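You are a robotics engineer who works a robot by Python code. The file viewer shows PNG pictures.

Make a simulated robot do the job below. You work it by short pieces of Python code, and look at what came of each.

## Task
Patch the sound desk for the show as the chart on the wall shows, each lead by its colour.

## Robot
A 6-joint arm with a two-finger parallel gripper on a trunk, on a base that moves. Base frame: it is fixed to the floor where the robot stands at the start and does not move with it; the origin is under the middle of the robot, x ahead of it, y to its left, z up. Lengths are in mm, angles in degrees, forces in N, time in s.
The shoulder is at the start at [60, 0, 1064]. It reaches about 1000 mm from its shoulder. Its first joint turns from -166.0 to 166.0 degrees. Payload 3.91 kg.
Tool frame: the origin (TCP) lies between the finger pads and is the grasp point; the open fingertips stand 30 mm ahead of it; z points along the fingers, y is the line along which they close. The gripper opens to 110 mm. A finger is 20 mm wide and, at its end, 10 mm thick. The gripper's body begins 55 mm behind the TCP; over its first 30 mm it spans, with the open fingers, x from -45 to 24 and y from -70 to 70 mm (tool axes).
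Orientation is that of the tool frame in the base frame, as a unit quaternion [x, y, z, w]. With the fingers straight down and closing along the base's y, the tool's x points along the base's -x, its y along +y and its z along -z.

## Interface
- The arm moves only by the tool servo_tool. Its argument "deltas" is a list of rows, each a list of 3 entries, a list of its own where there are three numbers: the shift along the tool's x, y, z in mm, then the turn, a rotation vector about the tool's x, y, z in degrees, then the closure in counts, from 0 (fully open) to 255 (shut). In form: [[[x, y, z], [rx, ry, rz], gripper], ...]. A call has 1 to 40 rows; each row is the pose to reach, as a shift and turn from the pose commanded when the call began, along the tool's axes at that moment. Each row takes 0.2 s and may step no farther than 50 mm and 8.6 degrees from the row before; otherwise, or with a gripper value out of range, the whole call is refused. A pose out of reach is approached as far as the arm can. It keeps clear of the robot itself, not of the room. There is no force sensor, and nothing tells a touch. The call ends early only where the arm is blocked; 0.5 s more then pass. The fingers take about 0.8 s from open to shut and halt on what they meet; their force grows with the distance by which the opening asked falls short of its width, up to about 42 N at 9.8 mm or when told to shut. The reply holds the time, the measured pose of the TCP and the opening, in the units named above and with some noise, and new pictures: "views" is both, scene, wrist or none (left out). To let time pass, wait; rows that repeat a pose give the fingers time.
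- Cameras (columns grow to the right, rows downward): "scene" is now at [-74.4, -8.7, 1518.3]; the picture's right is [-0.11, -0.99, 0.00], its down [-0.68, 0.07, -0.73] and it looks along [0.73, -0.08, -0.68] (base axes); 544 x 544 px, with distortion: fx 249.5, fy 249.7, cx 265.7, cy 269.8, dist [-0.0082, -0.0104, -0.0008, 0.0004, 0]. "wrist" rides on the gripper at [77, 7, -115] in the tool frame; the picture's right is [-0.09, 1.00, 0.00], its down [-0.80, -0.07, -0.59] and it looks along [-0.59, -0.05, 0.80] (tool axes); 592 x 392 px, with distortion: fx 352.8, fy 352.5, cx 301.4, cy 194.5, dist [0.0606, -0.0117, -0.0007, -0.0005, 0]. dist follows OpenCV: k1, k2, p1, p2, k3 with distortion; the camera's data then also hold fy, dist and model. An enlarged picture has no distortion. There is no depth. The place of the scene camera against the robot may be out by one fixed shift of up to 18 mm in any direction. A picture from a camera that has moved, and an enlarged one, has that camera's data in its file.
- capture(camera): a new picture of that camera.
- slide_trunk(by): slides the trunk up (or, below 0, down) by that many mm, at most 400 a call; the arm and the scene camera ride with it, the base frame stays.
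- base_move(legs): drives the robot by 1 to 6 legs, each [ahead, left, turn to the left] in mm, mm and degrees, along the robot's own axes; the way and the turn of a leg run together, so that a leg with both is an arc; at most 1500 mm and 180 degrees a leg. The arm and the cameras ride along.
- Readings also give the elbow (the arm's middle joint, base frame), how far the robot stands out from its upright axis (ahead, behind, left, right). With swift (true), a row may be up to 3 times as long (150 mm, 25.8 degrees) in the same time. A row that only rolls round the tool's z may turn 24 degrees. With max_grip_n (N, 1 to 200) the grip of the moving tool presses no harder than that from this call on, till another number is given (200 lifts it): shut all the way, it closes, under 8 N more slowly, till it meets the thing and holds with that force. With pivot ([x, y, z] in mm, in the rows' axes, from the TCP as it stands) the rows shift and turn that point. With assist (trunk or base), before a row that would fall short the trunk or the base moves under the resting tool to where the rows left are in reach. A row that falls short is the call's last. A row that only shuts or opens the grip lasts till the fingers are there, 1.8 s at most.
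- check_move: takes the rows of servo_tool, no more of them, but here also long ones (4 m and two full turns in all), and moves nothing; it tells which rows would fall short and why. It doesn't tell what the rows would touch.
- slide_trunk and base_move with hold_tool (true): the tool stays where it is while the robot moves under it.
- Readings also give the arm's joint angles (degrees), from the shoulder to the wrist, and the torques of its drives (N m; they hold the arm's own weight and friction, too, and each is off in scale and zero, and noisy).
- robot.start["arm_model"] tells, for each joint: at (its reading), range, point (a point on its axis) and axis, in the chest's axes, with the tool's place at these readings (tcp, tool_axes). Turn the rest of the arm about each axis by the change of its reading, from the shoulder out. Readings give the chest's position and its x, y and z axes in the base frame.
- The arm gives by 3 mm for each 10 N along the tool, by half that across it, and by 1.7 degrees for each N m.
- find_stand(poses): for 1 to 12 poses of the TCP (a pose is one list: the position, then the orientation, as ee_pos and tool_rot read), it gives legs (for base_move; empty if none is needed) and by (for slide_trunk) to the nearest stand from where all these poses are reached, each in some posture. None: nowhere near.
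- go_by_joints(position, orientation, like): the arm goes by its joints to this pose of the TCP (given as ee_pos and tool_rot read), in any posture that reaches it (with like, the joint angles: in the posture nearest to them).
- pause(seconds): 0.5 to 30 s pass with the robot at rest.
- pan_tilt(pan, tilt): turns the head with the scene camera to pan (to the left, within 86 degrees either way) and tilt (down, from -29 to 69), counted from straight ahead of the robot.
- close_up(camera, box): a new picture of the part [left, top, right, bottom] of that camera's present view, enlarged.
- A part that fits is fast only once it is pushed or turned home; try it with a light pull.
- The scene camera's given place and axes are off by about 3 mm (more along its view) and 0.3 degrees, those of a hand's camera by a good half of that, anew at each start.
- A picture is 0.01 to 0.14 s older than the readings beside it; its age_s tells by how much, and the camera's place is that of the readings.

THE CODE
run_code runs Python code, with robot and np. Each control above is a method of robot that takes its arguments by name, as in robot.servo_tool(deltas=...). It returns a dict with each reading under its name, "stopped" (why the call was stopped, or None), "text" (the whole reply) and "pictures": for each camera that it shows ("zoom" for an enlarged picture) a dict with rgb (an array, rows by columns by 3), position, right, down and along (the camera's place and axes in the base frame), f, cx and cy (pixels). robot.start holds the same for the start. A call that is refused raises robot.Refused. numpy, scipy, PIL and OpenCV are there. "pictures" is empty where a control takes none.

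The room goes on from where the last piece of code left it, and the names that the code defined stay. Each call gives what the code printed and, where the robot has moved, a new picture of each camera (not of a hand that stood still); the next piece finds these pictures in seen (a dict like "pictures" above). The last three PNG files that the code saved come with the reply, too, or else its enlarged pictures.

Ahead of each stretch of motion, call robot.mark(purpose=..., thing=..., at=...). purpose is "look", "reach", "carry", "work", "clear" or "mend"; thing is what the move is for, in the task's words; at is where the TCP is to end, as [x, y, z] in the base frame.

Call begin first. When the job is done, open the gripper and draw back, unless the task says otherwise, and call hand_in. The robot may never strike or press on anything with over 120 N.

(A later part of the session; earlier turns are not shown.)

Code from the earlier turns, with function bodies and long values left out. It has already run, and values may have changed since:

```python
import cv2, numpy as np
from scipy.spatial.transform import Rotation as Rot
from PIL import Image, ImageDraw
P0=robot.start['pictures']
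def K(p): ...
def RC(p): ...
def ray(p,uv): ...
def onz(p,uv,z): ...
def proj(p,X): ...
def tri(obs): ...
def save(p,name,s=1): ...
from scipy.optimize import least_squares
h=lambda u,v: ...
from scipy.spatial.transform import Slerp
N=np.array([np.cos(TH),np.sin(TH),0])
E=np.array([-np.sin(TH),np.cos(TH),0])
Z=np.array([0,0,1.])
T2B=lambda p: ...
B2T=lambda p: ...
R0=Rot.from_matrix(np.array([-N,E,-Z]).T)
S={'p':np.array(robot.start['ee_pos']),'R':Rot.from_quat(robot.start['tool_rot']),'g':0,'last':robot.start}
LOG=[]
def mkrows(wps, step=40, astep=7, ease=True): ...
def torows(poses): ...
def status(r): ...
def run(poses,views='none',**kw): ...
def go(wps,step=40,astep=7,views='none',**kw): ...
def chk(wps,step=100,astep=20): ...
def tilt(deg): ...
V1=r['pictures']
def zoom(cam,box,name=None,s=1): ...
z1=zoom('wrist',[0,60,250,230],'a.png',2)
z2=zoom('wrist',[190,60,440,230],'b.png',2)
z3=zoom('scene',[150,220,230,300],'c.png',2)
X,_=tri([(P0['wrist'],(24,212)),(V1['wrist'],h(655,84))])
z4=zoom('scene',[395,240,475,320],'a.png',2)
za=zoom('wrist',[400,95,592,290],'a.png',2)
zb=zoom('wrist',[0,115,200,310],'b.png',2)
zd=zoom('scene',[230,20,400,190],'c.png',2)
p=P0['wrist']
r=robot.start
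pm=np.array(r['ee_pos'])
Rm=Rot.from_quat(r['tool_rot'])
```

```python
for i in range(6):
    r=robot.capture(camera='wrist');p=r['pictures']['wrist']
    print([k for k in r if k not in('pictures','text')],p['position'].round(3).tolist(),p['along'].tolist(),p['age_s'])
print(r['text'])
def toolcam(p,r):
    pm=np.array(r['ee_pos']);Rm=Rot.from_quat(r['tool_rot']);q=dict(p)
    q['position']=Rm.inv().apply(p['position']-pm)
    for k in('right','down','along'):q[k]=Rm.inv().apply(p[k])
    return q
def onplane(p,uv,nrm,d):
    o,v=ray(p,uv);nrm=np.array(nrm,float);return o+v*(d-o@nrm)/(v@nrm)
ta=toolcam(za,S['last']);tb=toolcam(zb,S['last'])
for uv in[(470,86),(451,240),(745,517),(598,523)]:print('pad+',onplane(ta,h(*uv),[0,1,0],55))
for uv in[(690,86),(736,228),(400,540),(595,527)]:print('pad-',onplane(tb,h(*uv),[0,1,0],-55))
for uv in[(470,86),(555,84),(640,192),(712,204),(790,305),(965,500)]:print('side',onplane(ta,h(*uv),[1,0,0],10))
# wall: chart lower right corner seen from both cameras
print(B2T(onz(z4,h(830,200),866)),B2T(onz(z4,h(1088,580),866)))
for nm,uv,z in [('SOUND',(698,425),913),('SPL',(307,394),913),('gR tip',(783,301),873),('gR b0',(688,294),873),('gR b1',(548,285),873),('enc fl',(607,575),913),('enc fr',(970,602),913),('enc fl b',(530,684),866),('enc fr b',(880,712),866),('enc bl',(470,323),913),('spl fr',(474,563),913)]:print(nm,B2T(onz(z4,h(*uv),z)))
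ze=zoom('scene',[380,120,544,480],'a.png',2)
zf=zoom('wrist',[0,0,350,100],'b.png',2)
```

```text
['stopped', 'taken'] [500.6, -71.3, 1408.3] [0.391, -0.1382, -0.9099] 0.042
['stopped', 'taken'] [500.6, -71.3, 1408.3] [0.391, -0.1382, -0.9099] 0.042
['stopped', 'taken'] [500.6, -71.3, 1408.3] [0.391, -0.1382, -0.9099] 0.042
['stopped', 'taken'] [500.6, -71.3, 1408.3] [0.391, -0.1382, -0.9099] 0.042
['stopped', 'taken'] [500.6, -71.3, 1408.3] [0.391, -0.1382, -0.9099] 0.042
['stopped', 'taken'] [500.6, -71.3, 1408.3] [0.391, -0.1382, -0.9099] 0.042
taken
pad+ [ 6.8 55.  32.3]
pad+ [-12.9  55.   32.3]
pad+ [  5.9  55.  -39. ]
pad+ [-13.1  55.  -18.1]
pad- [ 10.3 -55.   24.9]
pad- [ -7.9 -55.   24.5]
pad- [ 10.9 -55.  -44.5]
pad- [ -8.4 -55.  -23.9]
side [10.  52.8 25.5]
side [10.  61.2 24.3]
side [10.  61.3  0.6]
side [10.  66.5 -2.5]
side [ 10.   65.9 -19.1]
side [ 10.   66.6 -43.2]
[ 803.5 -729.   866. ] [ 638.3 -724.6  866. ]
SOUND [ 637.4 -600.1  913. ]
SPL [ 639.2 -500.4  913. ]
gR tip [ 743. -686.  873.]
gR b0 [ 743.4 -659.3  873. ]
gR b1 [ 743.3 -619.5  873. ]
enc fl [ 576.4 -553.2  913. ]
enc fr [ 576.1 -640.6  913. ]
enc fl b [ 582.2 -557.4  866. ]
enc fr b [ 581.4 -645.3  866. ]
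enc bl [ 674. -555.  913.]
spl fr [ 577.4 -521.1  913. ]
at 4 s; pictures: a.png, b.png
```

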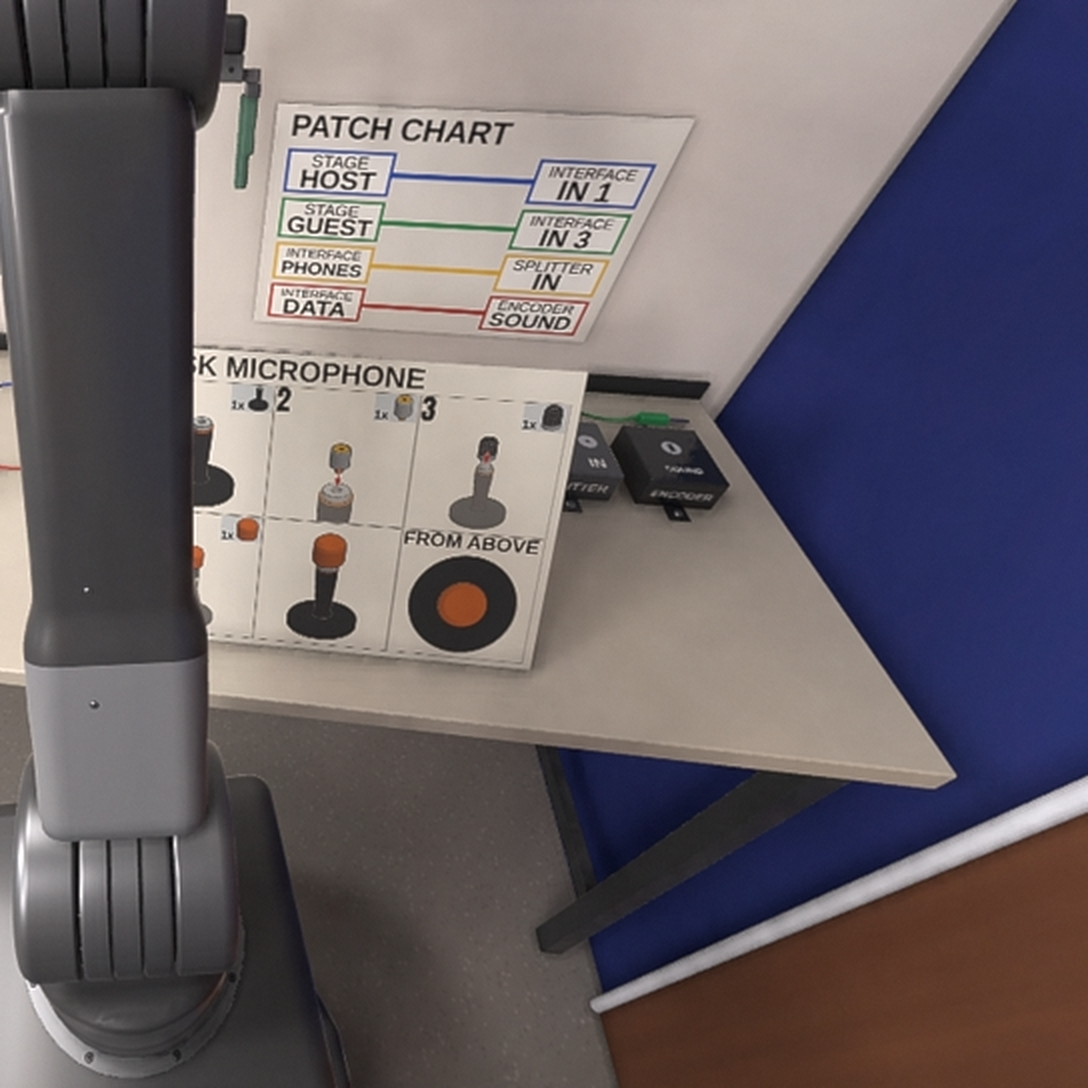

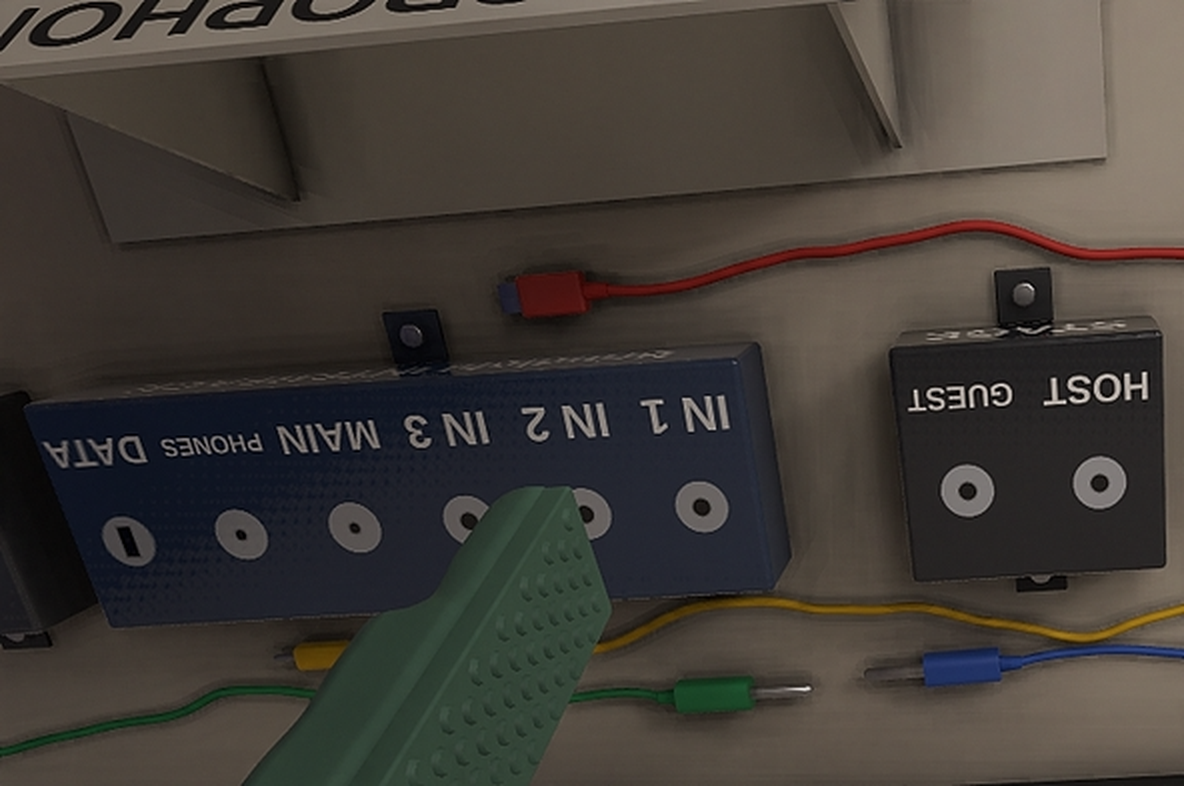

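```python
for nm,uv,z in [('wall foot',(545,800),0),('wall foot',(578,900),0),('wall foot',(605,1060),0),('leg foot',(548,950),0),('base corner',(265,785),300)]:print(nm,B2T(onz(ze,h(*uv),z)))
for ee in(-780,-800,-850,-900,-950):
    print(ee,B2T(onplane(ze,h(720,415),E,ee)),B2T(onplane(ze,h(1015,0),E,ee)))
print('chart')
for nn in(815,830,850):
    print(nn,[B2T(onplane(ze,h(*uv),N,nn)) for uv in[(278,103),(695,118),(583,341),(252,321)]], B2T(onplane(zb,h(105,597),N,nn)),B2T(onplane(zb,h(0,718),N,nn)),B2T(onplane(ze,h(268,315),N,nn)))
s1=V1['scene']
for uv in[(40,392),(0,362),(50,337),(0,326)]:print(B2T(onz(s1,uv,0)))
print('card top',B2T(onplane(zf,h(400,42),Z,1120)),B2T(onplane(zf,h(10,78),Z,1120)))
print('struts',B2T(onz(zf,h(298,200),861)),B2T(onz(zf,h(900,148),861)),B2T(onz(zf,h(110,243),861)),B2T(onz(zf,h(1106,157),861)))
print(B2T(onplane(zf,h(5,84),E,-280)),B2T(onplane(zf,h(830,3),E,-25)))
zg=zoom('scene',[130,330,480,544],'a.png',2)
zh=zoom('wrist',[0,215,120,335],'b.png',2)
```

```text
wall foot [ 574.5 -760.8    0. ]
wall foot [ 397.2 -769.2    0. ]
wall foot [ 167.  -738.2    0. ]
leg foot [ 311.4 -690.5    0. ]
base corner [ 423.4 -159.3  300. ]
-780 [ 816.  -780.   831.1] [ 818.4 -780.  1363.9]
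-800 [ 839.5 -800.   812.9] [ 842.  -800.  1359.8]
-850 [ 898.1 -850.   767.3] [ 900.8 -850.  1349.6]
-900 [ 956.8 -900.   721.7] [ 959.6 -900.  1339.3]
-950 [1015.5 -950.   676.2] [1018.5 -950.  1329.1]
chart
815 [array([ 815. ,  -77.7, 1247. ]), array([ 815. , -539.1, 1246.2]), array([ 815. , -537.7,  946.9]), array([815. , -75.5, 948.4])] [ 815.  -456.2  924.3] [ 815.  -438.8 1000.9] [815.  -97.3 960. ]
830 [array([ 830. ,  -78.6, 1242.4]), array([ 830. , -547.8, 1241.6]), array([ 830. , -546.4,  937.2]), array([830. , -76.4, 938.7])] [ 830.  -480.   900.9] [ 830.  -461.8  981.3] [830.  -98.6 950.6]
850 [array([ 850. ,  -79.8, 1236.3]), array([ 850. , -559.4, 1235.4]), array([ 850. , -558. ,  924.3]), array([850. , -77.5, 925.8])] [ 850.  -511.7  869.8] [ 850.  -492.4  955. ] [ 850.  -100.2  937.9]
[ 351.9 1367.5    0. ]
[ 489.5 1780.5    0. ]
[ 706.2 1576.4    0. ]
[ 743.4 2024.4    0. ]
card top [ 477.3  -96.  1120. ] [ 476.9 -181.2 1120. ]
struts [ 506.6 -274.7  861. ] [507.6 -21.6 861. ] [ 516.6 -360.5  861. ] [517.9  61.6 861. ]
[ 466.2 -280.   992.2] [465.1 -25.  982.6]
at 4 s; pictures: a.png, b.png
```

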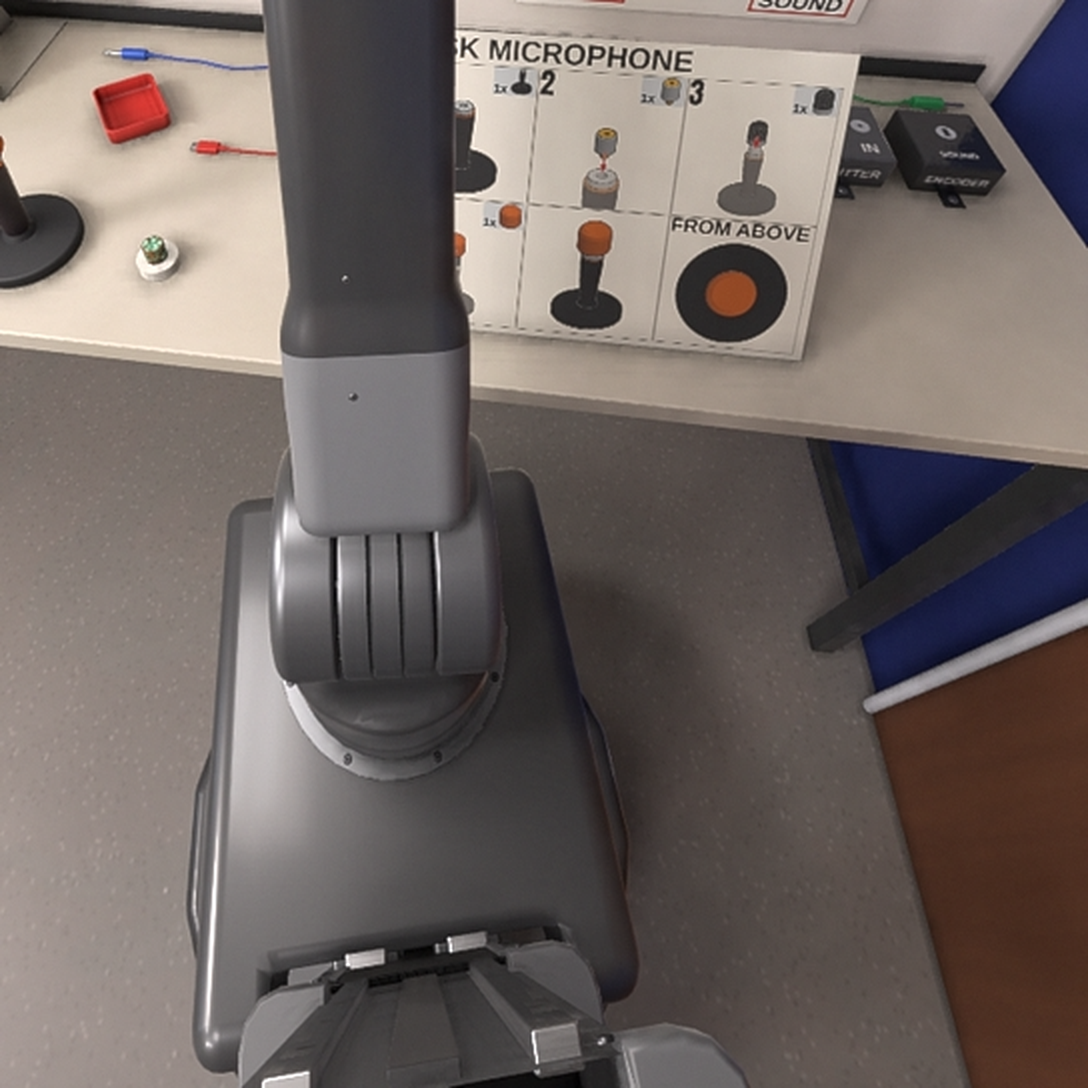

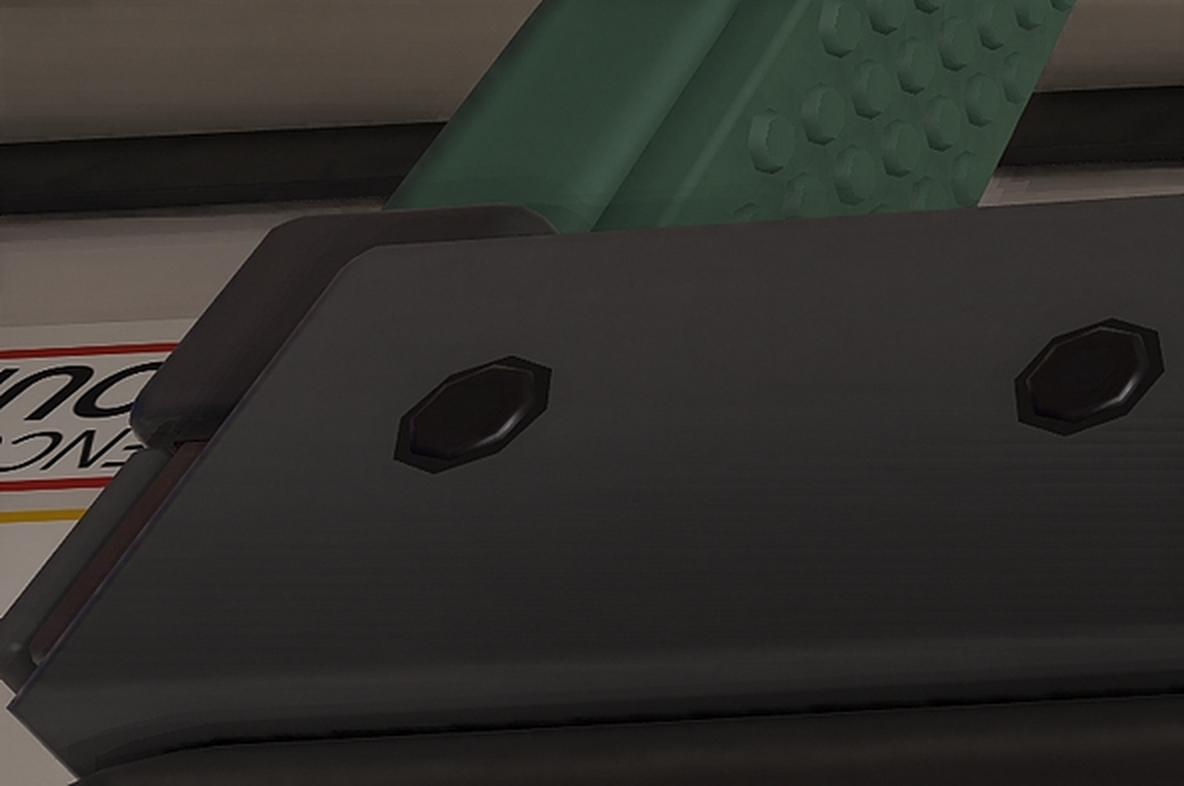

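```python
def bright(p,name,g=1.0,s=2,gam=1.0):
    a=(255*np.clip(p['rgb']/255.*g,0,1)**gam).astype(np.uint8)
    Image.fromarray(a).resize((int(a.shape[1]*s),int(a.shape[0]*s)),Image.LANCZOS).save(name)
y1=zoom('wrist',[195,160,305,225]);bright(y1,'a.png',1.8)
y2=zoom('wrist',[25,118,125,184]);bright(y2,'b.png',2.2)
y3=zoom('wrist',[115,50,215,116]);bright(y3,'c.png',2)
for uv in [(0,142),(440,123),(0,213),(380,190),(1180,88),(1180,155),(60,323),(200,315)]:
    print(uv,B2T(onz(zh,h(*uv),860)),B2T(onplane(zh,h(*uv),N,804)),B2T(onplane(zh,h(*uv),N,815)))
zi=zoom('scene',[370,195,450,275])
```

```text
(0, 142) [ 794.9 -545.8  860. ] [ 804.  -563.9  842.9] [ 815.  -586.   822.2]
(440, 123) [ 797.8 -420.8  860. ] [ 804.  -430.5  848.4] [ 815.  -447.6  827.8]
(0, 213) [ 817.3 -555.8  860. ] [ 804.  -530.6  883.3] [ 815.  -551.4  864.1]
(380, 190) [ 817.6 -445.3  860. ] [ 804.  -424.5  883.8] [ 815.  -441.4  864.5]
(1180, 88) [ 801.6 -215.1  860. ] [ 804.  -217.1  855.5] [ 815.  -226.4  835.2]
(1180, 155) [ 822.3 -219.8  860. ] [ 804.  -205.   891.5] [ 815.  -213.9  872.5]
(60, 323) [ 854.6 -554.6  860. ] [ 804.  -469.2  939.2] [ 815.  -487.8  921.9]
(200, 315) [ 854.7 -512.8  860. ] [ 804.  -433.3  939.3] [ 815.  -450.5  922.1]
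at 4 s; pictures: a.png, b.png, c.png
```

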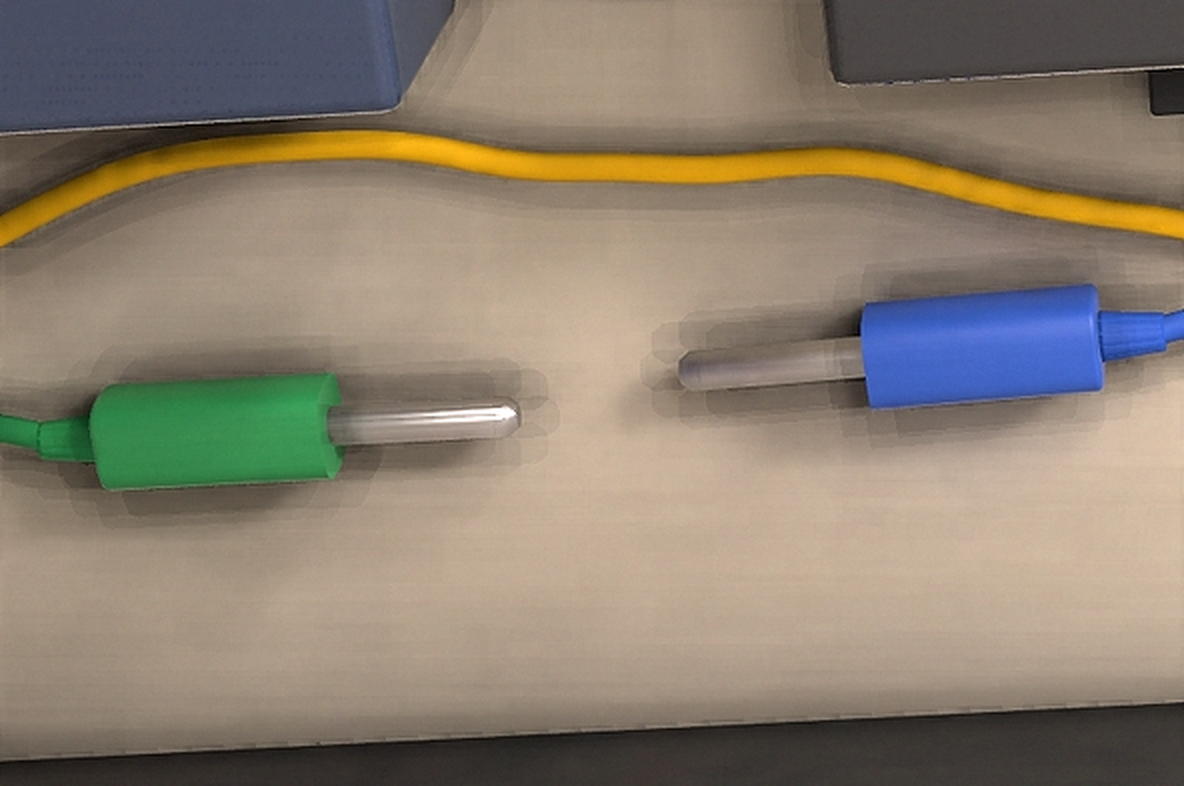

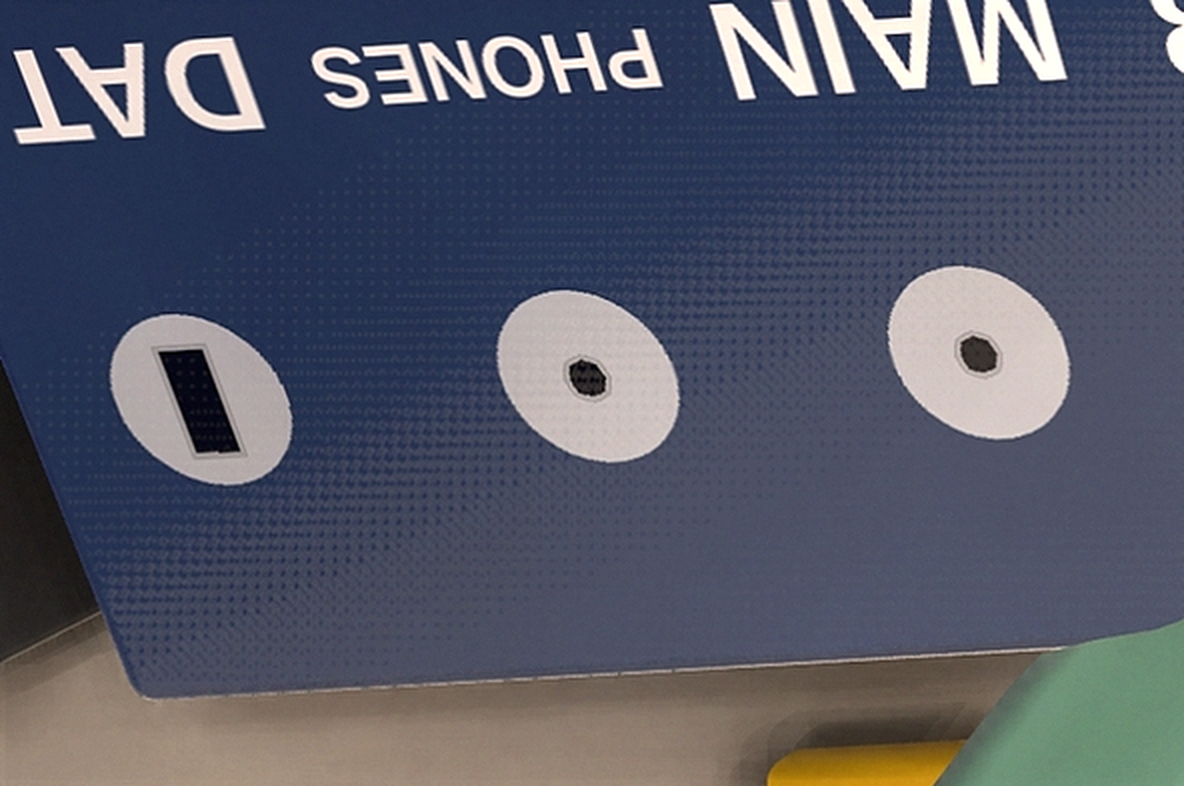

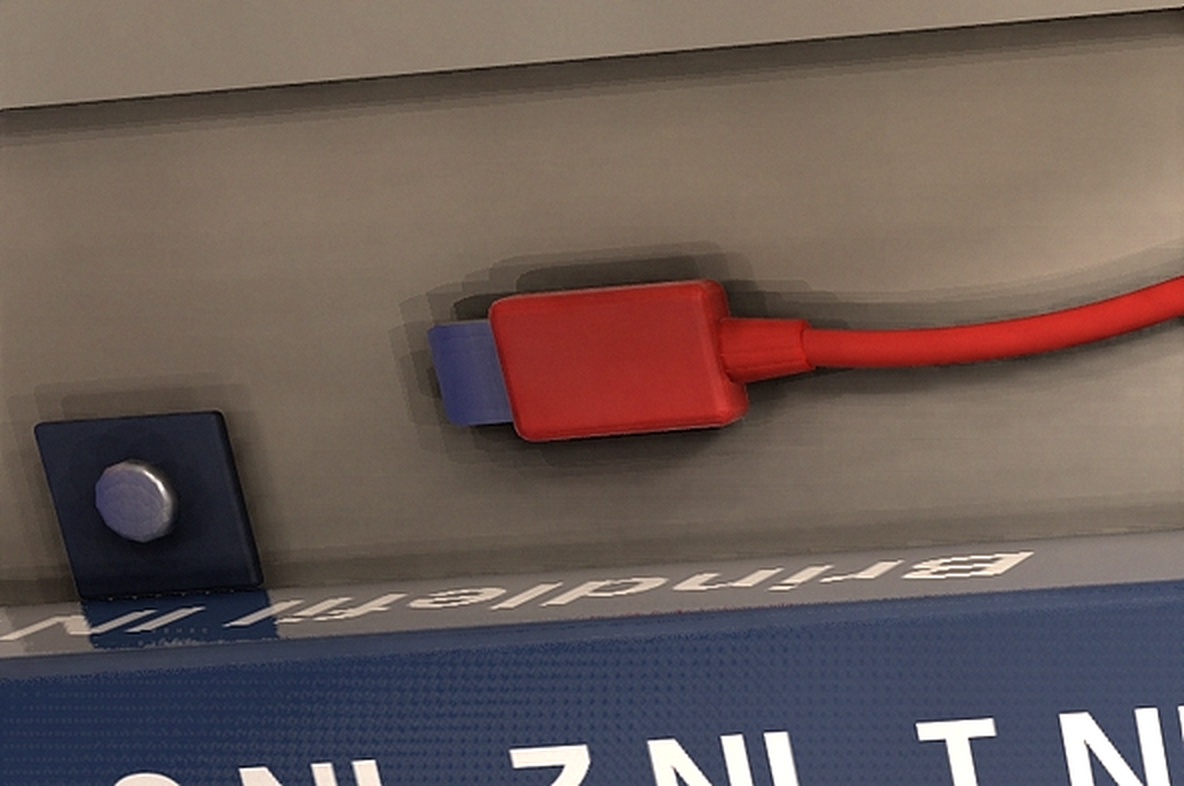

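```python
for z in (760,790,820,850,880):
    pts=np.array([onz(zg,h(*uv),z)[:2] for uv in[(395,779),(330,760),(295,715),(470,745),(500,695),(507,640)]])
    f=least_squares(lambda x:np.linalg.norm(pts-x[:2],axis=1)-x[2],[60,0,80]).x
    print(z,f,[onz(zg,h(*uv),z)[:2] for uv in[(240,503),(520,472),(200,1060),(630,990)]])
AM=robot.start['arm_model']
IDX=[0,1,3,4,5,6]
ax=np.array(AM['axis'])[IDX];ax/=np.linalg.norm(ax,axis=1)[:,None];pt=np.array(AM['point'])[IDX];q0=np.array(AM['at'])[IDX];rng=np.array(AM['range'])[IDX]
tcp0=np.array(AM['tcp']);TA0=Rot.from_matrix(np.array(AM['tool_axes']).T).as_matrix()
def fk(q):
    Rc=np.eye(3);tc=np.zeros(3);fr=[]
    for i in range(6):
        Ri=Rot.from_rotvec(ax[i]*np.radians(q[i]-q0[i])).as_matrix()
        tc=tc+Rc@(pt[i]-Ri@pt[i]);Rc=Rc@Ri;fr.append((Rc,tc))
    return Rc@tcp0+tc,Rc@TA0,fr
def chest(r): return np.array(r['chest position']),Rot.from_matrix(np.array(r['chest axes']).T).as_matrix()
def qof(r): return np.array(r['joint angles'])[IDX]
r=S['last'];c,Rc=chest(r);p,R,fr=fk(qof(r));print(Rc@p+c,r['ee_pos'])
def ik(p,R,c,Rc,qi):
    pl=Rc.T@(p-c);Rl=Rc.T@R.as_matrix()
    def f(q):
        a,b,_=fk(q);return np.r_[a-pl,200*Rot.from_matrix(b@Rl.T).as_rotvec()]
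    s=least_squares(f,qi,method='lm');return s.x,np.linalg.norm(s.fun)
# arm points
a2=ax[1];sh=pt[1];elb=pt[2]-a2*((pt[2]-sh)@a2);wr=pt[4];f0=pt[3]
print('elb',elb,'f0 off',(f0-sh)@a2,(wr-sh)@a2,np.linalg.norm(elb-sh),np.linalg.norm(wr-elb),np.linalg.norm(wr-f0))
def armpts(q,c,Rc):
    p,R,fr=fk(q);g=lambda i,x:Rc@(fr[i][0]@x+fr[i][1])+c
    return dict(sh=g(0,sh),elb=g(1,elb),f0=g(2,f0),wr=g(3,wr),a5=Rc@fr[3][0]@ax[4],a2=Rc@fr[0][0]@a2,tcp=Rc@p+c,R=Rc@R)
A=armpts(qof(r),c,Rc);print(A)
for k in(-80,-67,-50,0,50,67):print(k,proj(zd,A['wr']+A['a5']*k)*2,proj(zd,A['elb']+A['a2']*k)*2)
```

```text
760 [ 96.2 -11.   99.4] [array([217.5, 130.7]), array([ 216.8, -149.8]), array([-123.2,  133.9]), array([-125. , -150.8])]
790 [ 89.5 -11.   95.5] [array([206. , 125.1]), array([ 205.3, -144.3]), array([-121.2,  128.2]), array([-122.9, -145.2])]
820 [ 82.9 -11.   91.6] [array([194.5, 119.5]), array([ 193.8, -138.8]), array([-119.2,  122.5]), array([-120.9, -139.7])]
850 [ 76.2 -10.9  87.6] [array([183.1, 113.9]), array([ 182.4, -133.3]), array([-117.2,  116.8]), array([-118.8, -134.2])]
880 [ 69.5 -10.9  83.7] [array([171.6, 108.3]), array([ 170.9, -127.8]), array([-115.2,  111.1]), array([-116.7, -128.6])]
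[ 549.8  -90.6 1277.3] [549.4, -89.1, 1279.1]
elb [ 95.9  88.  422.2] f0 off -0.05015870767754412 -65.19003040050387 432.9215279827615 369.28632128461874 253.28083227911264
{'sh': array([  61.4,   -1.5, 1062.3]), 'elb': array([ 233.2,  -12.5, 1459.6]), 'f0': array([ 355.7,  -20. , 1432.7]), 'wr': array([ 591.9,  -99.7, 1477.7]), 'a5': array([0.1, 1. , 0. ]), 'a2': array([0.1, 1. , 0. ]), 'tcp': array([ 549.8,  -90.6, 1277.3]), 'R': array([[-1. ,  0.2, -0.2],
       [ 0.2,  1. ,  0. ],
       [ 0.2,  0. , -1. ]])}
-80 [513.1 323.2] [511.2 614.5]
-67 [475.4 321.7] [436.6 615.2]
-50 [426.  319.8] [338.6 616.1]
0 [279.5 314. ] [ 47.8 618.8]
50 [131.1 308.1] [-247.1  621.5]
67 [ 80.3 306.1] [-348.2  622.5]
at 4 s; pictures: none, as the robot has not moved
```

```python
ZT=860.;ZB=907.
def sdbox(P,lo,hi):
    lo=np.array(lo,float);hi=np.array(hi,float);d=np.abs(P-(lo+hi)/2)-(hi-lo)/2
    return np.linalg.norm(np.maximum(d,0),axis=1)+np.minimum(d.max(1),0)
cu=np.array([.5,0,.866]);cw=np.array([.866,0,-.5])
def envd(P):
    Q=P-np.array([330,0,860.]);C=np.c_[Q@cu,Q[:,1],Q@cw]
    d={'card':sdbox(C,[0,-365,-4],[302,62,2]),'wall':803-P[:,0],'side':P[:,1]+750,
     'table':sdbox(P,[264,-727,830],[803,2000,ZT]),
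     'stage':sdbox(P,[581,-30,800],[677,79,ZB]),'iface':sdbox(P,[577,-388,800],[675,-91,ZB]),'split':sdbox(P,[576,-527,800],[674,-412,ZB]),'enc':sdbox(P,[575,-650,800],[674,-555,ZB]),
     'dish':sdbox(P,[556,366,800],[690,490,892]),'mic':sdbox(P,[325,405,800],[450,530,1060]),'part':sdbox(P,[355,290,800],[397,332,915]),'card2':sdbox(P,[600,535,800],[803,1000,1130])}
    return d
def boxpts(lo,hi,st=8):
    g=[np.linspace(a,b,max(2,int(np.ceil((b-a)/st))+1)) for a,b in zip(lo,hi)]
    P=np.array(np.meshgrid(*g,indexing='ij')).reshape(3,-1).T
    m=np.zeros(len(P),bool)
    for k in range(3): m|=(P[:,k]==lo[k])|(P[:,k]==hi[k])
    return P[m]
def handpts(w):
    f=lambda s,a,b:sorted([s*a,s*b])
    F=[]
    for sg in(1,-1):
        y=f(sg,w/2,w/2+10);F.append(boxpts([-10,y[0],0],[10,y[1],30],5))
        y=f(sg,w/2,w/2+15);F.append(boxpts([-10,y[0],-55],[10,y[1],0],5))
    return {'finger':np.vstack(F),'body':boxpts([-45,-58,-135],[24,58,-55]),'cam':boxpts([55,-20,-145],[102,34,-100])}
def seg(a,b,n=12): return a+(b-a)*np.linspace(0,1,n)[:,None]
def clear(p,R,c,Rc,qi,w=30,lim=25):
    q,e=ik(p,R,c,Rc,qi);A=armpts(q,c,Rc);out={}
    parts={k:(R.apply(v)+p,0) for k,v in handpts(w).items()}
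    fe=A['wr']+A['a5']*65
    parts['wrist']=(seg(A['wr'],p+R.apply([0,0,-135])),48)
    parts['fore']=(np.vstack([seg(A['f0'],fe,20),seg(fe,A['wr'])]),48)
    parts['upper']=(np.vstack([seg(A['sh'],A['elb'],20),seg(A['elb'],A['f0'])]),65)
    for k,(P,rad) in parts.items():
        for nm,d in envd(B2T(P)).items():
            m=d.min()-rad
            if m<lim: out[k+'-'+nm]=round(float(m),1)
    if e>1: out['UNREACH']=round(e,1)
    if ((q<rng[:,0]+2)|(q>rng[:,1]-2)).any(): out['LIMIT']=1
    return q,out
def Rpick(tipdir_deg,phi):
    # plug lies flat, its tip pointing along angle (T frame, from +n toward +e); camera on the tip's side
    a=np.radians(tipdir_deg);d=T2B([np.cos(a),np.sin(a),0]);ph=np.radians(phi)
    z=d*np.sin(ph)-Z*np.cos(ph);x=d*np.cos(ph)+Z*np.sin(ph)
    return Rot.from_matrix(np.array([x,np.cross(z,x),z]).T)
def Rins(side_deg,phi):
    # plug points down; the hand's body lies toward side_deg
    a=np.radians(side_deg);d=T2B([np.cos(a),np.sin(a),0]);ph=np.radians(phi)
    z=-d*np.cos(ph)-Z*np.sin(ph);x=d*np.sin(ph)-Z*np.cos(ph)
    return Rot.from_matrix(np.array([x,np.cross(z,x),z]).T)
def pickpose(ne,tip,phi,zs=None,gap=1.0):
    R=Rpick(tip,phi);zs=ZT if zs is None else zs
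    return T2B([ne[0],ne[1],zs+gap])-R.apply([-10,0,30]),R
def inspose(ne,side,phi,hgt=18):
    R=Rins(side,phi);return T2B([ne[0],ne[1],ZB+hgt])-R.apply([-5,0,25]),R
def stand(n,e,z,hd=-12.24): return T2B([n,e,z]),Rot.from_euler('z',hd,degrees=True).as_matrix()
tests={'redL':pickpose((552,305),90,45),'yelL':pickpose((714,162),90,45),'yelR':pickpose((708,-325),-100,40),'grL':pickpose((741,-140),80,45),'grR':pickpose((742,-640),-80,45),'blR':pickpose((736,-18),-80,45),'blL':pickpose((733,470),80,45),
'open':pickpose((450,-600),-90,45),
'SOUND':inspose((634,-600),90,45),'SPL':inspose((634,-500),90,45),'DATA':inspose((634,-366),90,45),'PH':inspose((634,-316),90,45),'IN3':inspose((636,-216),90,45),'IN1':inspose((637,-116),90,45),'GUEST':inspose((638,-4),90,45),'HOST':inspose((639,50),90,45)}
for st in[(0,0,1063,0),(70,-150,1063),(70,-150,1120),(70,0,1120)]:
    c,Rc=stand(*st);print(st)
    for k,(p,R) in tests.items():
        pb,_=p,R
        q,_=ik(p+Z*100,R0,c,Rc,np.array([0,30,70,0,80,0.]))
        for t in(.33,.66): q,_=ik(p+Z*100,Slerp([0,1],Rot.concatenate([R0,R]))(t),c,Rc,q)
        q,o=clear(p,R,c,Rc,q);print(' ',k,q.round(0),{a:b for a,b in o.items() if a!='finger-table'})
```

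```text
(0, 0, 1063, 0)
  redL [-6. 54. 79. 61. 50. 66.] {}
  yelL [ 9. 66. 50. 49. 70. 73.] {'body-stage': -5.0, 'fore-card': 24.0, 'fore-wall': 21.8, 'upper-card': 7.0}
  yelR [ 25.  73.  49. -45.  65. -70.] {'finger-iface': 4.1, 'body-wall': 14.8, 'body-iface': -3.4, 'wrist-wall': 22.2, 'fore-card': -11.7, 'fore-wall': 22.2, 'upper-card': -28.7}
  grL [34. 75. 31. 44. 87. 71.] {'body-wall': 11.1, 'body-iface': -5.9, 'fore-card': -1.0, 'fore-wall': 13.0, 'upper-card': -20.1}
  grR [  46.   99.   -9.  -36.   57. -124.] {'body-wall': 10.1, 'body-split': 19.9, 'body-enc': -4.8, 'upper-card': -64.2, 'UNREACH': np.float64(20.6), 'LIMIT': 1}
  blR [ -2.  69.  61. -51.  66. -57.] {'finger-stage': 21.2, 'body-wall': 16.1, 'body-stage': -10.6, 'fore-card': 19.5, 'upper-card': 2.5}
  blL [-16.  73.  34.  45.  51. 106.] {'finger-dish': 8.0, 'body-wall': 19.1, 'body-dish': 4.4}
  open [ 61.  63.  78. -86.  28. -63.] {'fore-card': -26.5}
  SOUND [ 46. 116. -56. -36.  91.  46.] {'finger-enc': 3.9, 'fore-table': 21.5, 'fore-iface': 13.1, 'upper-card': -61.4, 'upper-table': -9.2, 'upper-iface': 13.3, 'LIMIT': 1}
  SPL [ 40.  66.  59. -58.  47. 100.] {'finger-split': 3.9, 'fore-card': -25.1, 'upper-card': -1.1}
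  DATA [ 29.  59.  74. -61.  51. 115.] {'finger-iface': 3.9, 'fore-card': -16.9}
  PH [ 25.  58.  77. -61.  52. 120.] {'finger-iface': 3.9, 'fore-card': -15.9}
  IN3 [ 15.  56.  81. -57.  58. 126.] {'finger-iface': 3.9, 'fore-card': -14.1}
  IN1 [  4.  56.  80. -52.  64. 130.] {'finger-iface': 3.9, 'fore-card': -13.6}
  GUEST [ -7.  58.  75. -45.  72. 134.] {'finger-stage': 3.9}
  HOST [-12.  60.  71. -42.  76. 135.] {'finger-stage': 3.9}
(70, -150, 1063)
  redL [-38.  54.  77.  67.  37.  76.] {}
  yelL [-18.  61.  61.  54.  56.  77.] {'body-stage': -5.0}
  yelR [ -1.  62.  74. -46.  62. -50.] {'finger-iface': 4.1, 'body-wall': 14.8, 'body-iface': -3.4, 'wrist-wall': 22.2, 'fore-wall': 22.2, 'upper-card': 20.3}
  grL [10. 61. 62. 50. 67. 65.] {'body-wall': 11.1, 'body-iface': -5.9, 'fore-wall': 7.6}
  grR [ 27.  70.  59. -64.  39. -79.] {'body-wall': 10.1, 'body-split': 19.9, 'body-enc': -4.8, 'fore-card': 1.2, 'upper-card': -15.8}
  blR [-31.  67.  64. -44.  74. -47.] {'finger-stage': 21.2, 'body-wall': 16.1, 'body-stage': -10.6, 'fore-card': -4.4, 'upper-card': -19.9}
  blL [-43.  77.  26.  37.  44. 123.] {'finger-dish': 8.0, 'body-wall': 19.1, 'body-dish': 4.4}
  open [  46.   51.  109. -117.   33.  -25.] {'fore-card': 12.4}
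  SOUND [ 27.  56.  82. -70.  42. 118.] {'finger-enc': 3.9, 'fore-card': -1.6}
  SPL [ 17.  52.  91. -69.  46. 127.] {'finger-split': 3.9, 'fore-card': 0.2}
  DATA [  2.  50.  96. -62.  53. 136.] {'finger-iface': 3.9, 'fore-card': 0.3}
  PH [ -4.  50.  96. -58.  56. 138.] {'finger-iface': 3.9, 'fore-card': -0.3}
  IN3 [-16.  51.  93. -50.  63. 140.] {'finger-iface': 3.9, 'fore-card': -1.7}
  IN1 [-27.  53.  86. -42.  71. 142.] {'finger-iface': 3.9, 'fore-card': -5.5}
  GUEST [-37.  58.  75. -35.  81. 143.] {'finger-stage': 3.9, 'fore-card': 22.8}
  HOST [-41.  61.  67. -32.  86. 143.] {'finger-stage': 3.9}
(70, -150, 1120)
  redL [-37.  61.  76.  73.  36.  68.] {}
  yelL [-18.  67.  60.  57.  53.  72.] {'body-stage': -5.0, 'fore-wall': 21.0}
  yelR [ -1.  68.  74. -48.  59. -46.] {'finger-iface': 4.1, 'body-wall': 14.8, 'body-iface': -3.4, 'wrist-wall': 22.2, 'fore-wall': 22.2}
  grL [10. 67. 61. 51. 64. 61.] {'body-wall': 11.1, 'body-iface': -5.9, 'fore-wall': 3.9}
  grR [ 28.  76.  58. -69.  37. -73.] {'body-wall': 10.1, 'body-split': 19.9, 'body-enc': -4.8, 'fore-card': 14.1, 'upper-card': -2.9}
  blR [-31.  73.  63. -45.  71. -44.] {'finger-stage': 21.2, 'body-wall': 16.1, 'body-stage': -10.6, 'fore-card': 12.7, 'upper-card': -1.6}
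  blL [-43. 124. -63.  25.  82. 148.] {'finger-dish': 8.0, 'body-wall': 19.1, 'body-dish': 4.4, 'upper-card': -48.6, 'upper-table': -1.2, 'LIMIT': 1}
  open [  47.   59.  107. -125.   36.  -16.] {'fore-card': 20.4}
  SOUND [ 28.  62.  82. -77.  40. 126.] {'finger-enc': 3.9, 'fore-card': 7.2}
  SPL [ 18.  59.  91. -76.  44. 136.] {'finger-split': 3.9, 'fore-card': 9.7}
  DATA [  3.  57.  96. -67.  50. 143.] {'finger-iface': 3.9, 'fore-card': 10.7}
  PH [ -4.  56.  96. -63.  53. 145.] {'finger-iface': 3.9, 'fore-card': 10.2}
  IN3 [-16.  57.  93. -53.  59. 146.] {'finger-iface': 3.9, 'fore-card': 9.0}
  IN1 [-27.  59.  86. -44.  66. 146.] {'finger-iface': 3.9, 'fore-card': 5.2}
  GUEST [-37.  63.  75. -36.  76. 146.] {'finger-stage': 3.9}
  HOST [-41.  66.  67. -33.  82. 146.] {'finger-stage': 3.9}
(70, 0, 1120)
  redL [-21.  57.  88.  74.  43.  51.] {}
  yelL [-4. 66. 64. 54. 61. 62.] {'body-stage': -5.0, 'fore-wall': 10.3}
  yelR [ 13.  70.  68. -53.  54. -56.] {'finger-iface': 4.1, 'body-wall': 14.8, 'body-iface': -3.4, 'wrist-wall': 22.2, 'fore-wall': 22.2}
  grL [23. 72. 49. 45. 77. 59.] {'body-wall': 11.1, 'body-iface': -5.9, 'fore-wall': 2.0}
  grR [  36.   88.   26.  -48.   41. -106.] {'body-wall': 10.1, 'body-split': 19.9, 'body-enc': -4.8, 'fore-card': 20.2, 'upper-card': -33.9}
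  blR [-17.  68.  76. -56.  58. -43.] {'finger-stage': 21.2, 'body-wall': 16.1, 'body-stage': -10.6}
  blL [-32.  72.  48.  54.  40.  95.] {'finger-dish': 8.0, 'body-wall': 19.1, 'body-dish': 4.4}
  open [  57.   65.   87. -117.   26.  -36.] {'fore-card': -0.1}
  SOUND [ 38.  70.  61. -67.  37. 103.] {'finger-enc': 3.9, 'fore-card': -0.1, 'upper-card': 12.3}
  SPL [ 32.  64.  76. -75.  39. 120.] {'finger-split': 3.9, 'fore-card': 5.6}
  DATA [ 20.  59.  90. -76.  43. 134.] {'finger-iface': 3.9, 'fore-card': 9.3}
  PH [ 15.  58.  93. -74.  45. 138.] {'finger-iface': 3.9, 'fore-card': 10.4}
  IN3 [  3.  57.  96. -67.  50. 143.] {'finger-iface': 3.9, 'fore-card': 12.1}
  IN1 [-10.  57.  95. -58.  56. 145.] {'finger-iface': 3.9, 'fore-card': 11.6}
  GUEST [-23.  58.  89. -47.  63. 146.] {'finger-stage': 3.9}
  HOST [-28.  60.  85. -42.  68. 146.] {'finger-stage': 3.9}
at 4 s; pictures: none, as the robot has not moved
```

```python
def solve(p,R,c,Rc,flip=False):
    best=None
    b=Rc.T@(p-c);a1=-np.degrees(np.arctan2(b[1],b[0]-60))
    for q4 in((-60,0,60) if not flip else (120,-120)):
        for q6 in(-120,0,120):
            q,e=ik(p,R,c,Rc,np.array([a1,50,85,q4,-55 if flip else 55,q6],float))
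            q[3]=(q[3]+180)%360-180;q[5]=(q[5]+180)%360-180
            if e<1 and (q[4]<0)==flip and q[2]>0 and abs(q[0]-a1)<60: return q
    return None
def test(tests,stands,flips=(False,)):
    for st in stands:
        c,Rc=stand(*st);print(st)
        for k,(p,R) in tests.items():
            for fl in flips:
                q=solve(p,R,c,Rc,fl)
                if q is None: print(' ',k,'none');continue
                q,o=clear(p,R,c,Rc,q,lim=40);print(' ',k,q.round(0),{a:b for a,b in o.items() if a.split('-')[0] not in('finger','body','cam')})
tests={'redL':pickpose((552,305),90,45),'yelL':pickpose((714,162),85,42),'yelR':pickpose((708,-325),-100,40),'grL':pickpose((741,-140),80,45),'grR':pickpose((742,-640),-80,45),
'open-n':pickpose((420,-600),180,45),'open-e':pickpose((420,-620),-90,45),'open+e':pickpose((450,-480),90,45),
'SOUND':inspose((634,-600),90,45),'SPL front':inspose((634,-500),170,45),'SPL back':inspose((634,-500),-50,45),'SPL back+':inspose((634,-500),60,45),'DATA':inspose((634,-366),-90,45),'PH-':inspose((634,-316),-70,45),'PH+':inspose((634,-316),70,45),'IN3-':inspose((636,-216),-70,45),'IN3+':inspose((636,-216),70,45)}
test(tests,[(70,-300,1120),(70,-400,1120)])
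```

```text
(70, -300, 1120)
  redL [-50.  68.  57.  59.  32.  94.] {'fore-card': 8.2}
  yelL [-32.  71.  49.  50.  44.  95.] {'wrist-stage': 39.9, 'upper-card': 30.7}
  yelR [-16.  69.  70. -39.  67. -40.] {'wrist-wall': 22.1, 'fore-wall': 22.1, 'upper-card': 33.6}
  grL [-4. 66. 64. 57. 55. 67.] {'wrist-wall': 33.0, 'fore-wall': 9.3}
  grR [ 16.  70.  73. -75.  41. -55.] {'wrist-wall': 32.0, 'upper-card': 34.1}
  open-n [ 27.  64.  83. -20.  75. -15.] {}
  open-e [  36.   57.  124. -127.   46.    2.] {}
  open+e [40. 59. 89. 35. 69. 26.] {}
  SOUND [ 13.  58.  94. -73.  46. 139.] {'fore-card': 16.6}
  SPL front [  33.   48.  102.  128.   20. -146.] {}
  SPL back [  23.   72.   43.   19.  106. -155.] {'wrist-wall': 14.3, 'fore-wall': -18.1}
  SPL back+ [  1.  63.  77. -40.  72. 143.] {'wrist-wall': 37.9, 'fore-wall': 37.9}
  DATA [  20.   58.   72.   44.   74. -132.] {}
  PH- [  12.   61.   66.   37.   83. -137.] {'fore-wall': 30.3}
  PH+ [-19.  62.  78. -34.  75. 149.] {}
  IN3- [   2.   59.   70.   42.   76. -132.] {'fore-wall': 32.9}
  IN3+ [-29.  65.  70. -28.  83. 152.] {'fore-card': 35.5}
(70, -400, 1120)
  redL [-56.  76.  39.  45.  34. 115.] {'fore-card': -14.7, 'upper-card': 29.7}
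  yelL [-40.  77.  36.  43.  44. 109.] {'wrist-stage': 39.9, 'fore-card': 14.5, 'upper-card': -2.5}
  yelR [-25.  71.  63. -33.  74. -38.] {'wrist-wall': 22.1, 'fore-card': 33.9, 'fore-wall': 22.1, 'upper-card': 19.6}
  grL [-13.  66.  62.  59.  49.  74.] {'wrist-wall': 33.0, 'fore-wall': 15.8}
  grR [  6.  68.  78. -71.  46. -48.] {'wrist-wall': 32.0}
  open-n [ 16.  61.  91. -12.  72.  -8.] {}
  open-e [  17.   58.  130. -114.   48.   11.] {}
  open+e [30. 56. 99. 45. 61. 25.] {}
  SOUND [  1.  56.  96. -66.  51. 144.] {'fore-card': 23.6}
  SPL front [  22.   48.  112.  160.   25. -171.] {'LIMIT': 1}
  SPL back [  15.   67.   53.   24.   98. -150.] {'wrist-wall': 14.3, 'fore-wall': -14.2}
  SPL back+ [-10.  63.  76. -34.  77. 148.] {'wrist-wall': 37.9, 'fore-wall': 37.9}
  DATA [  10.   56.   78.   49.   66. -129.] {}
  PH- [   2.   59.   70.   42.   76. -132.] {'fore-wall': 34.7}
  PH+ [-29.  64.  70. -28.  83. 152.] {'fore-card': 34.8}
  IN3- [  -7.   59.   70.   47.   71. -126.] {'fore-wall': 38.6}
  IN3+ [-36.  69.  58. -23.  92. 154.] {'fore-card': 22.0, 'upper-card': 23.7}
at 4 s; pictures: none, as the robot has not moved
```

```python
d=T2B([55,-220,0])[:2]-np.array([-0.3,0.3]);th=np.radians(-12.3)
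v=Rot.from_euler('z',-th/2).apply([d[0],d[1],0])/np.sinc(th/2/np.pi)
robot.mark(purpose='reach',thing='red lead (take the stand before the sound desk)',at=T2B([600,-330,1335]).tolist())
r1=robot.slide_trunk(by=55)
r=robot.base_move(legs=[[float(v[0]),float(v[1]),float(np.degrees(th))]])
print(r['text'])
def sync(r):
    S['p']=np.array(r['ee_pos']);S['R']=Rot.from_quat(r['tool_rot']);S['last']=r;LOG.append(r)
sync(r);print(B2T(r['ee_pos']),B2T(r['chest position']))
V2={'wrist':robot.capture(camera='wrist')['pictures']['wrist'],'scene':r['pictures']['scene']}
bright(V2['wrist'],'a.png',1.5)
```

```text
t: 7.7
ee_pos: [526.6, -430.4, 1333.9]
tool_rot: [0.21, 0.972, 0.022, -0.103]
grip_width: 109.9
joint angles: [3.5, 30.0, 0.0, 48.7, 1.9, 113.2, 9.2]
joint torques: [-0.25, -18.28, -0.21, -8.3, -0.92, 0.29, -0.01]
elbow: [229.1, -285.8, 1514.2]
trunk travel left (down, up): [-533.0, 7.0]
robot x, y, heading: [8.5, -227.0, -12.0]
stands out: [640.0, 280.0, 280.0, 280.0]
chest position: [7.9, -227.5, 1118.5]
chest axes: [[0.9773, -0.212, -0.0013], [0.212, 0.9773, 0.0004], [0.0012, -0.0007, 1.0]]
head pan, tilt: [-6.2, 42.9]
[ 605.9 -309.  1333.9] [  56.  -220.7 1118.5]
at 8 s; pictures: scene, wrist, a.png
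```

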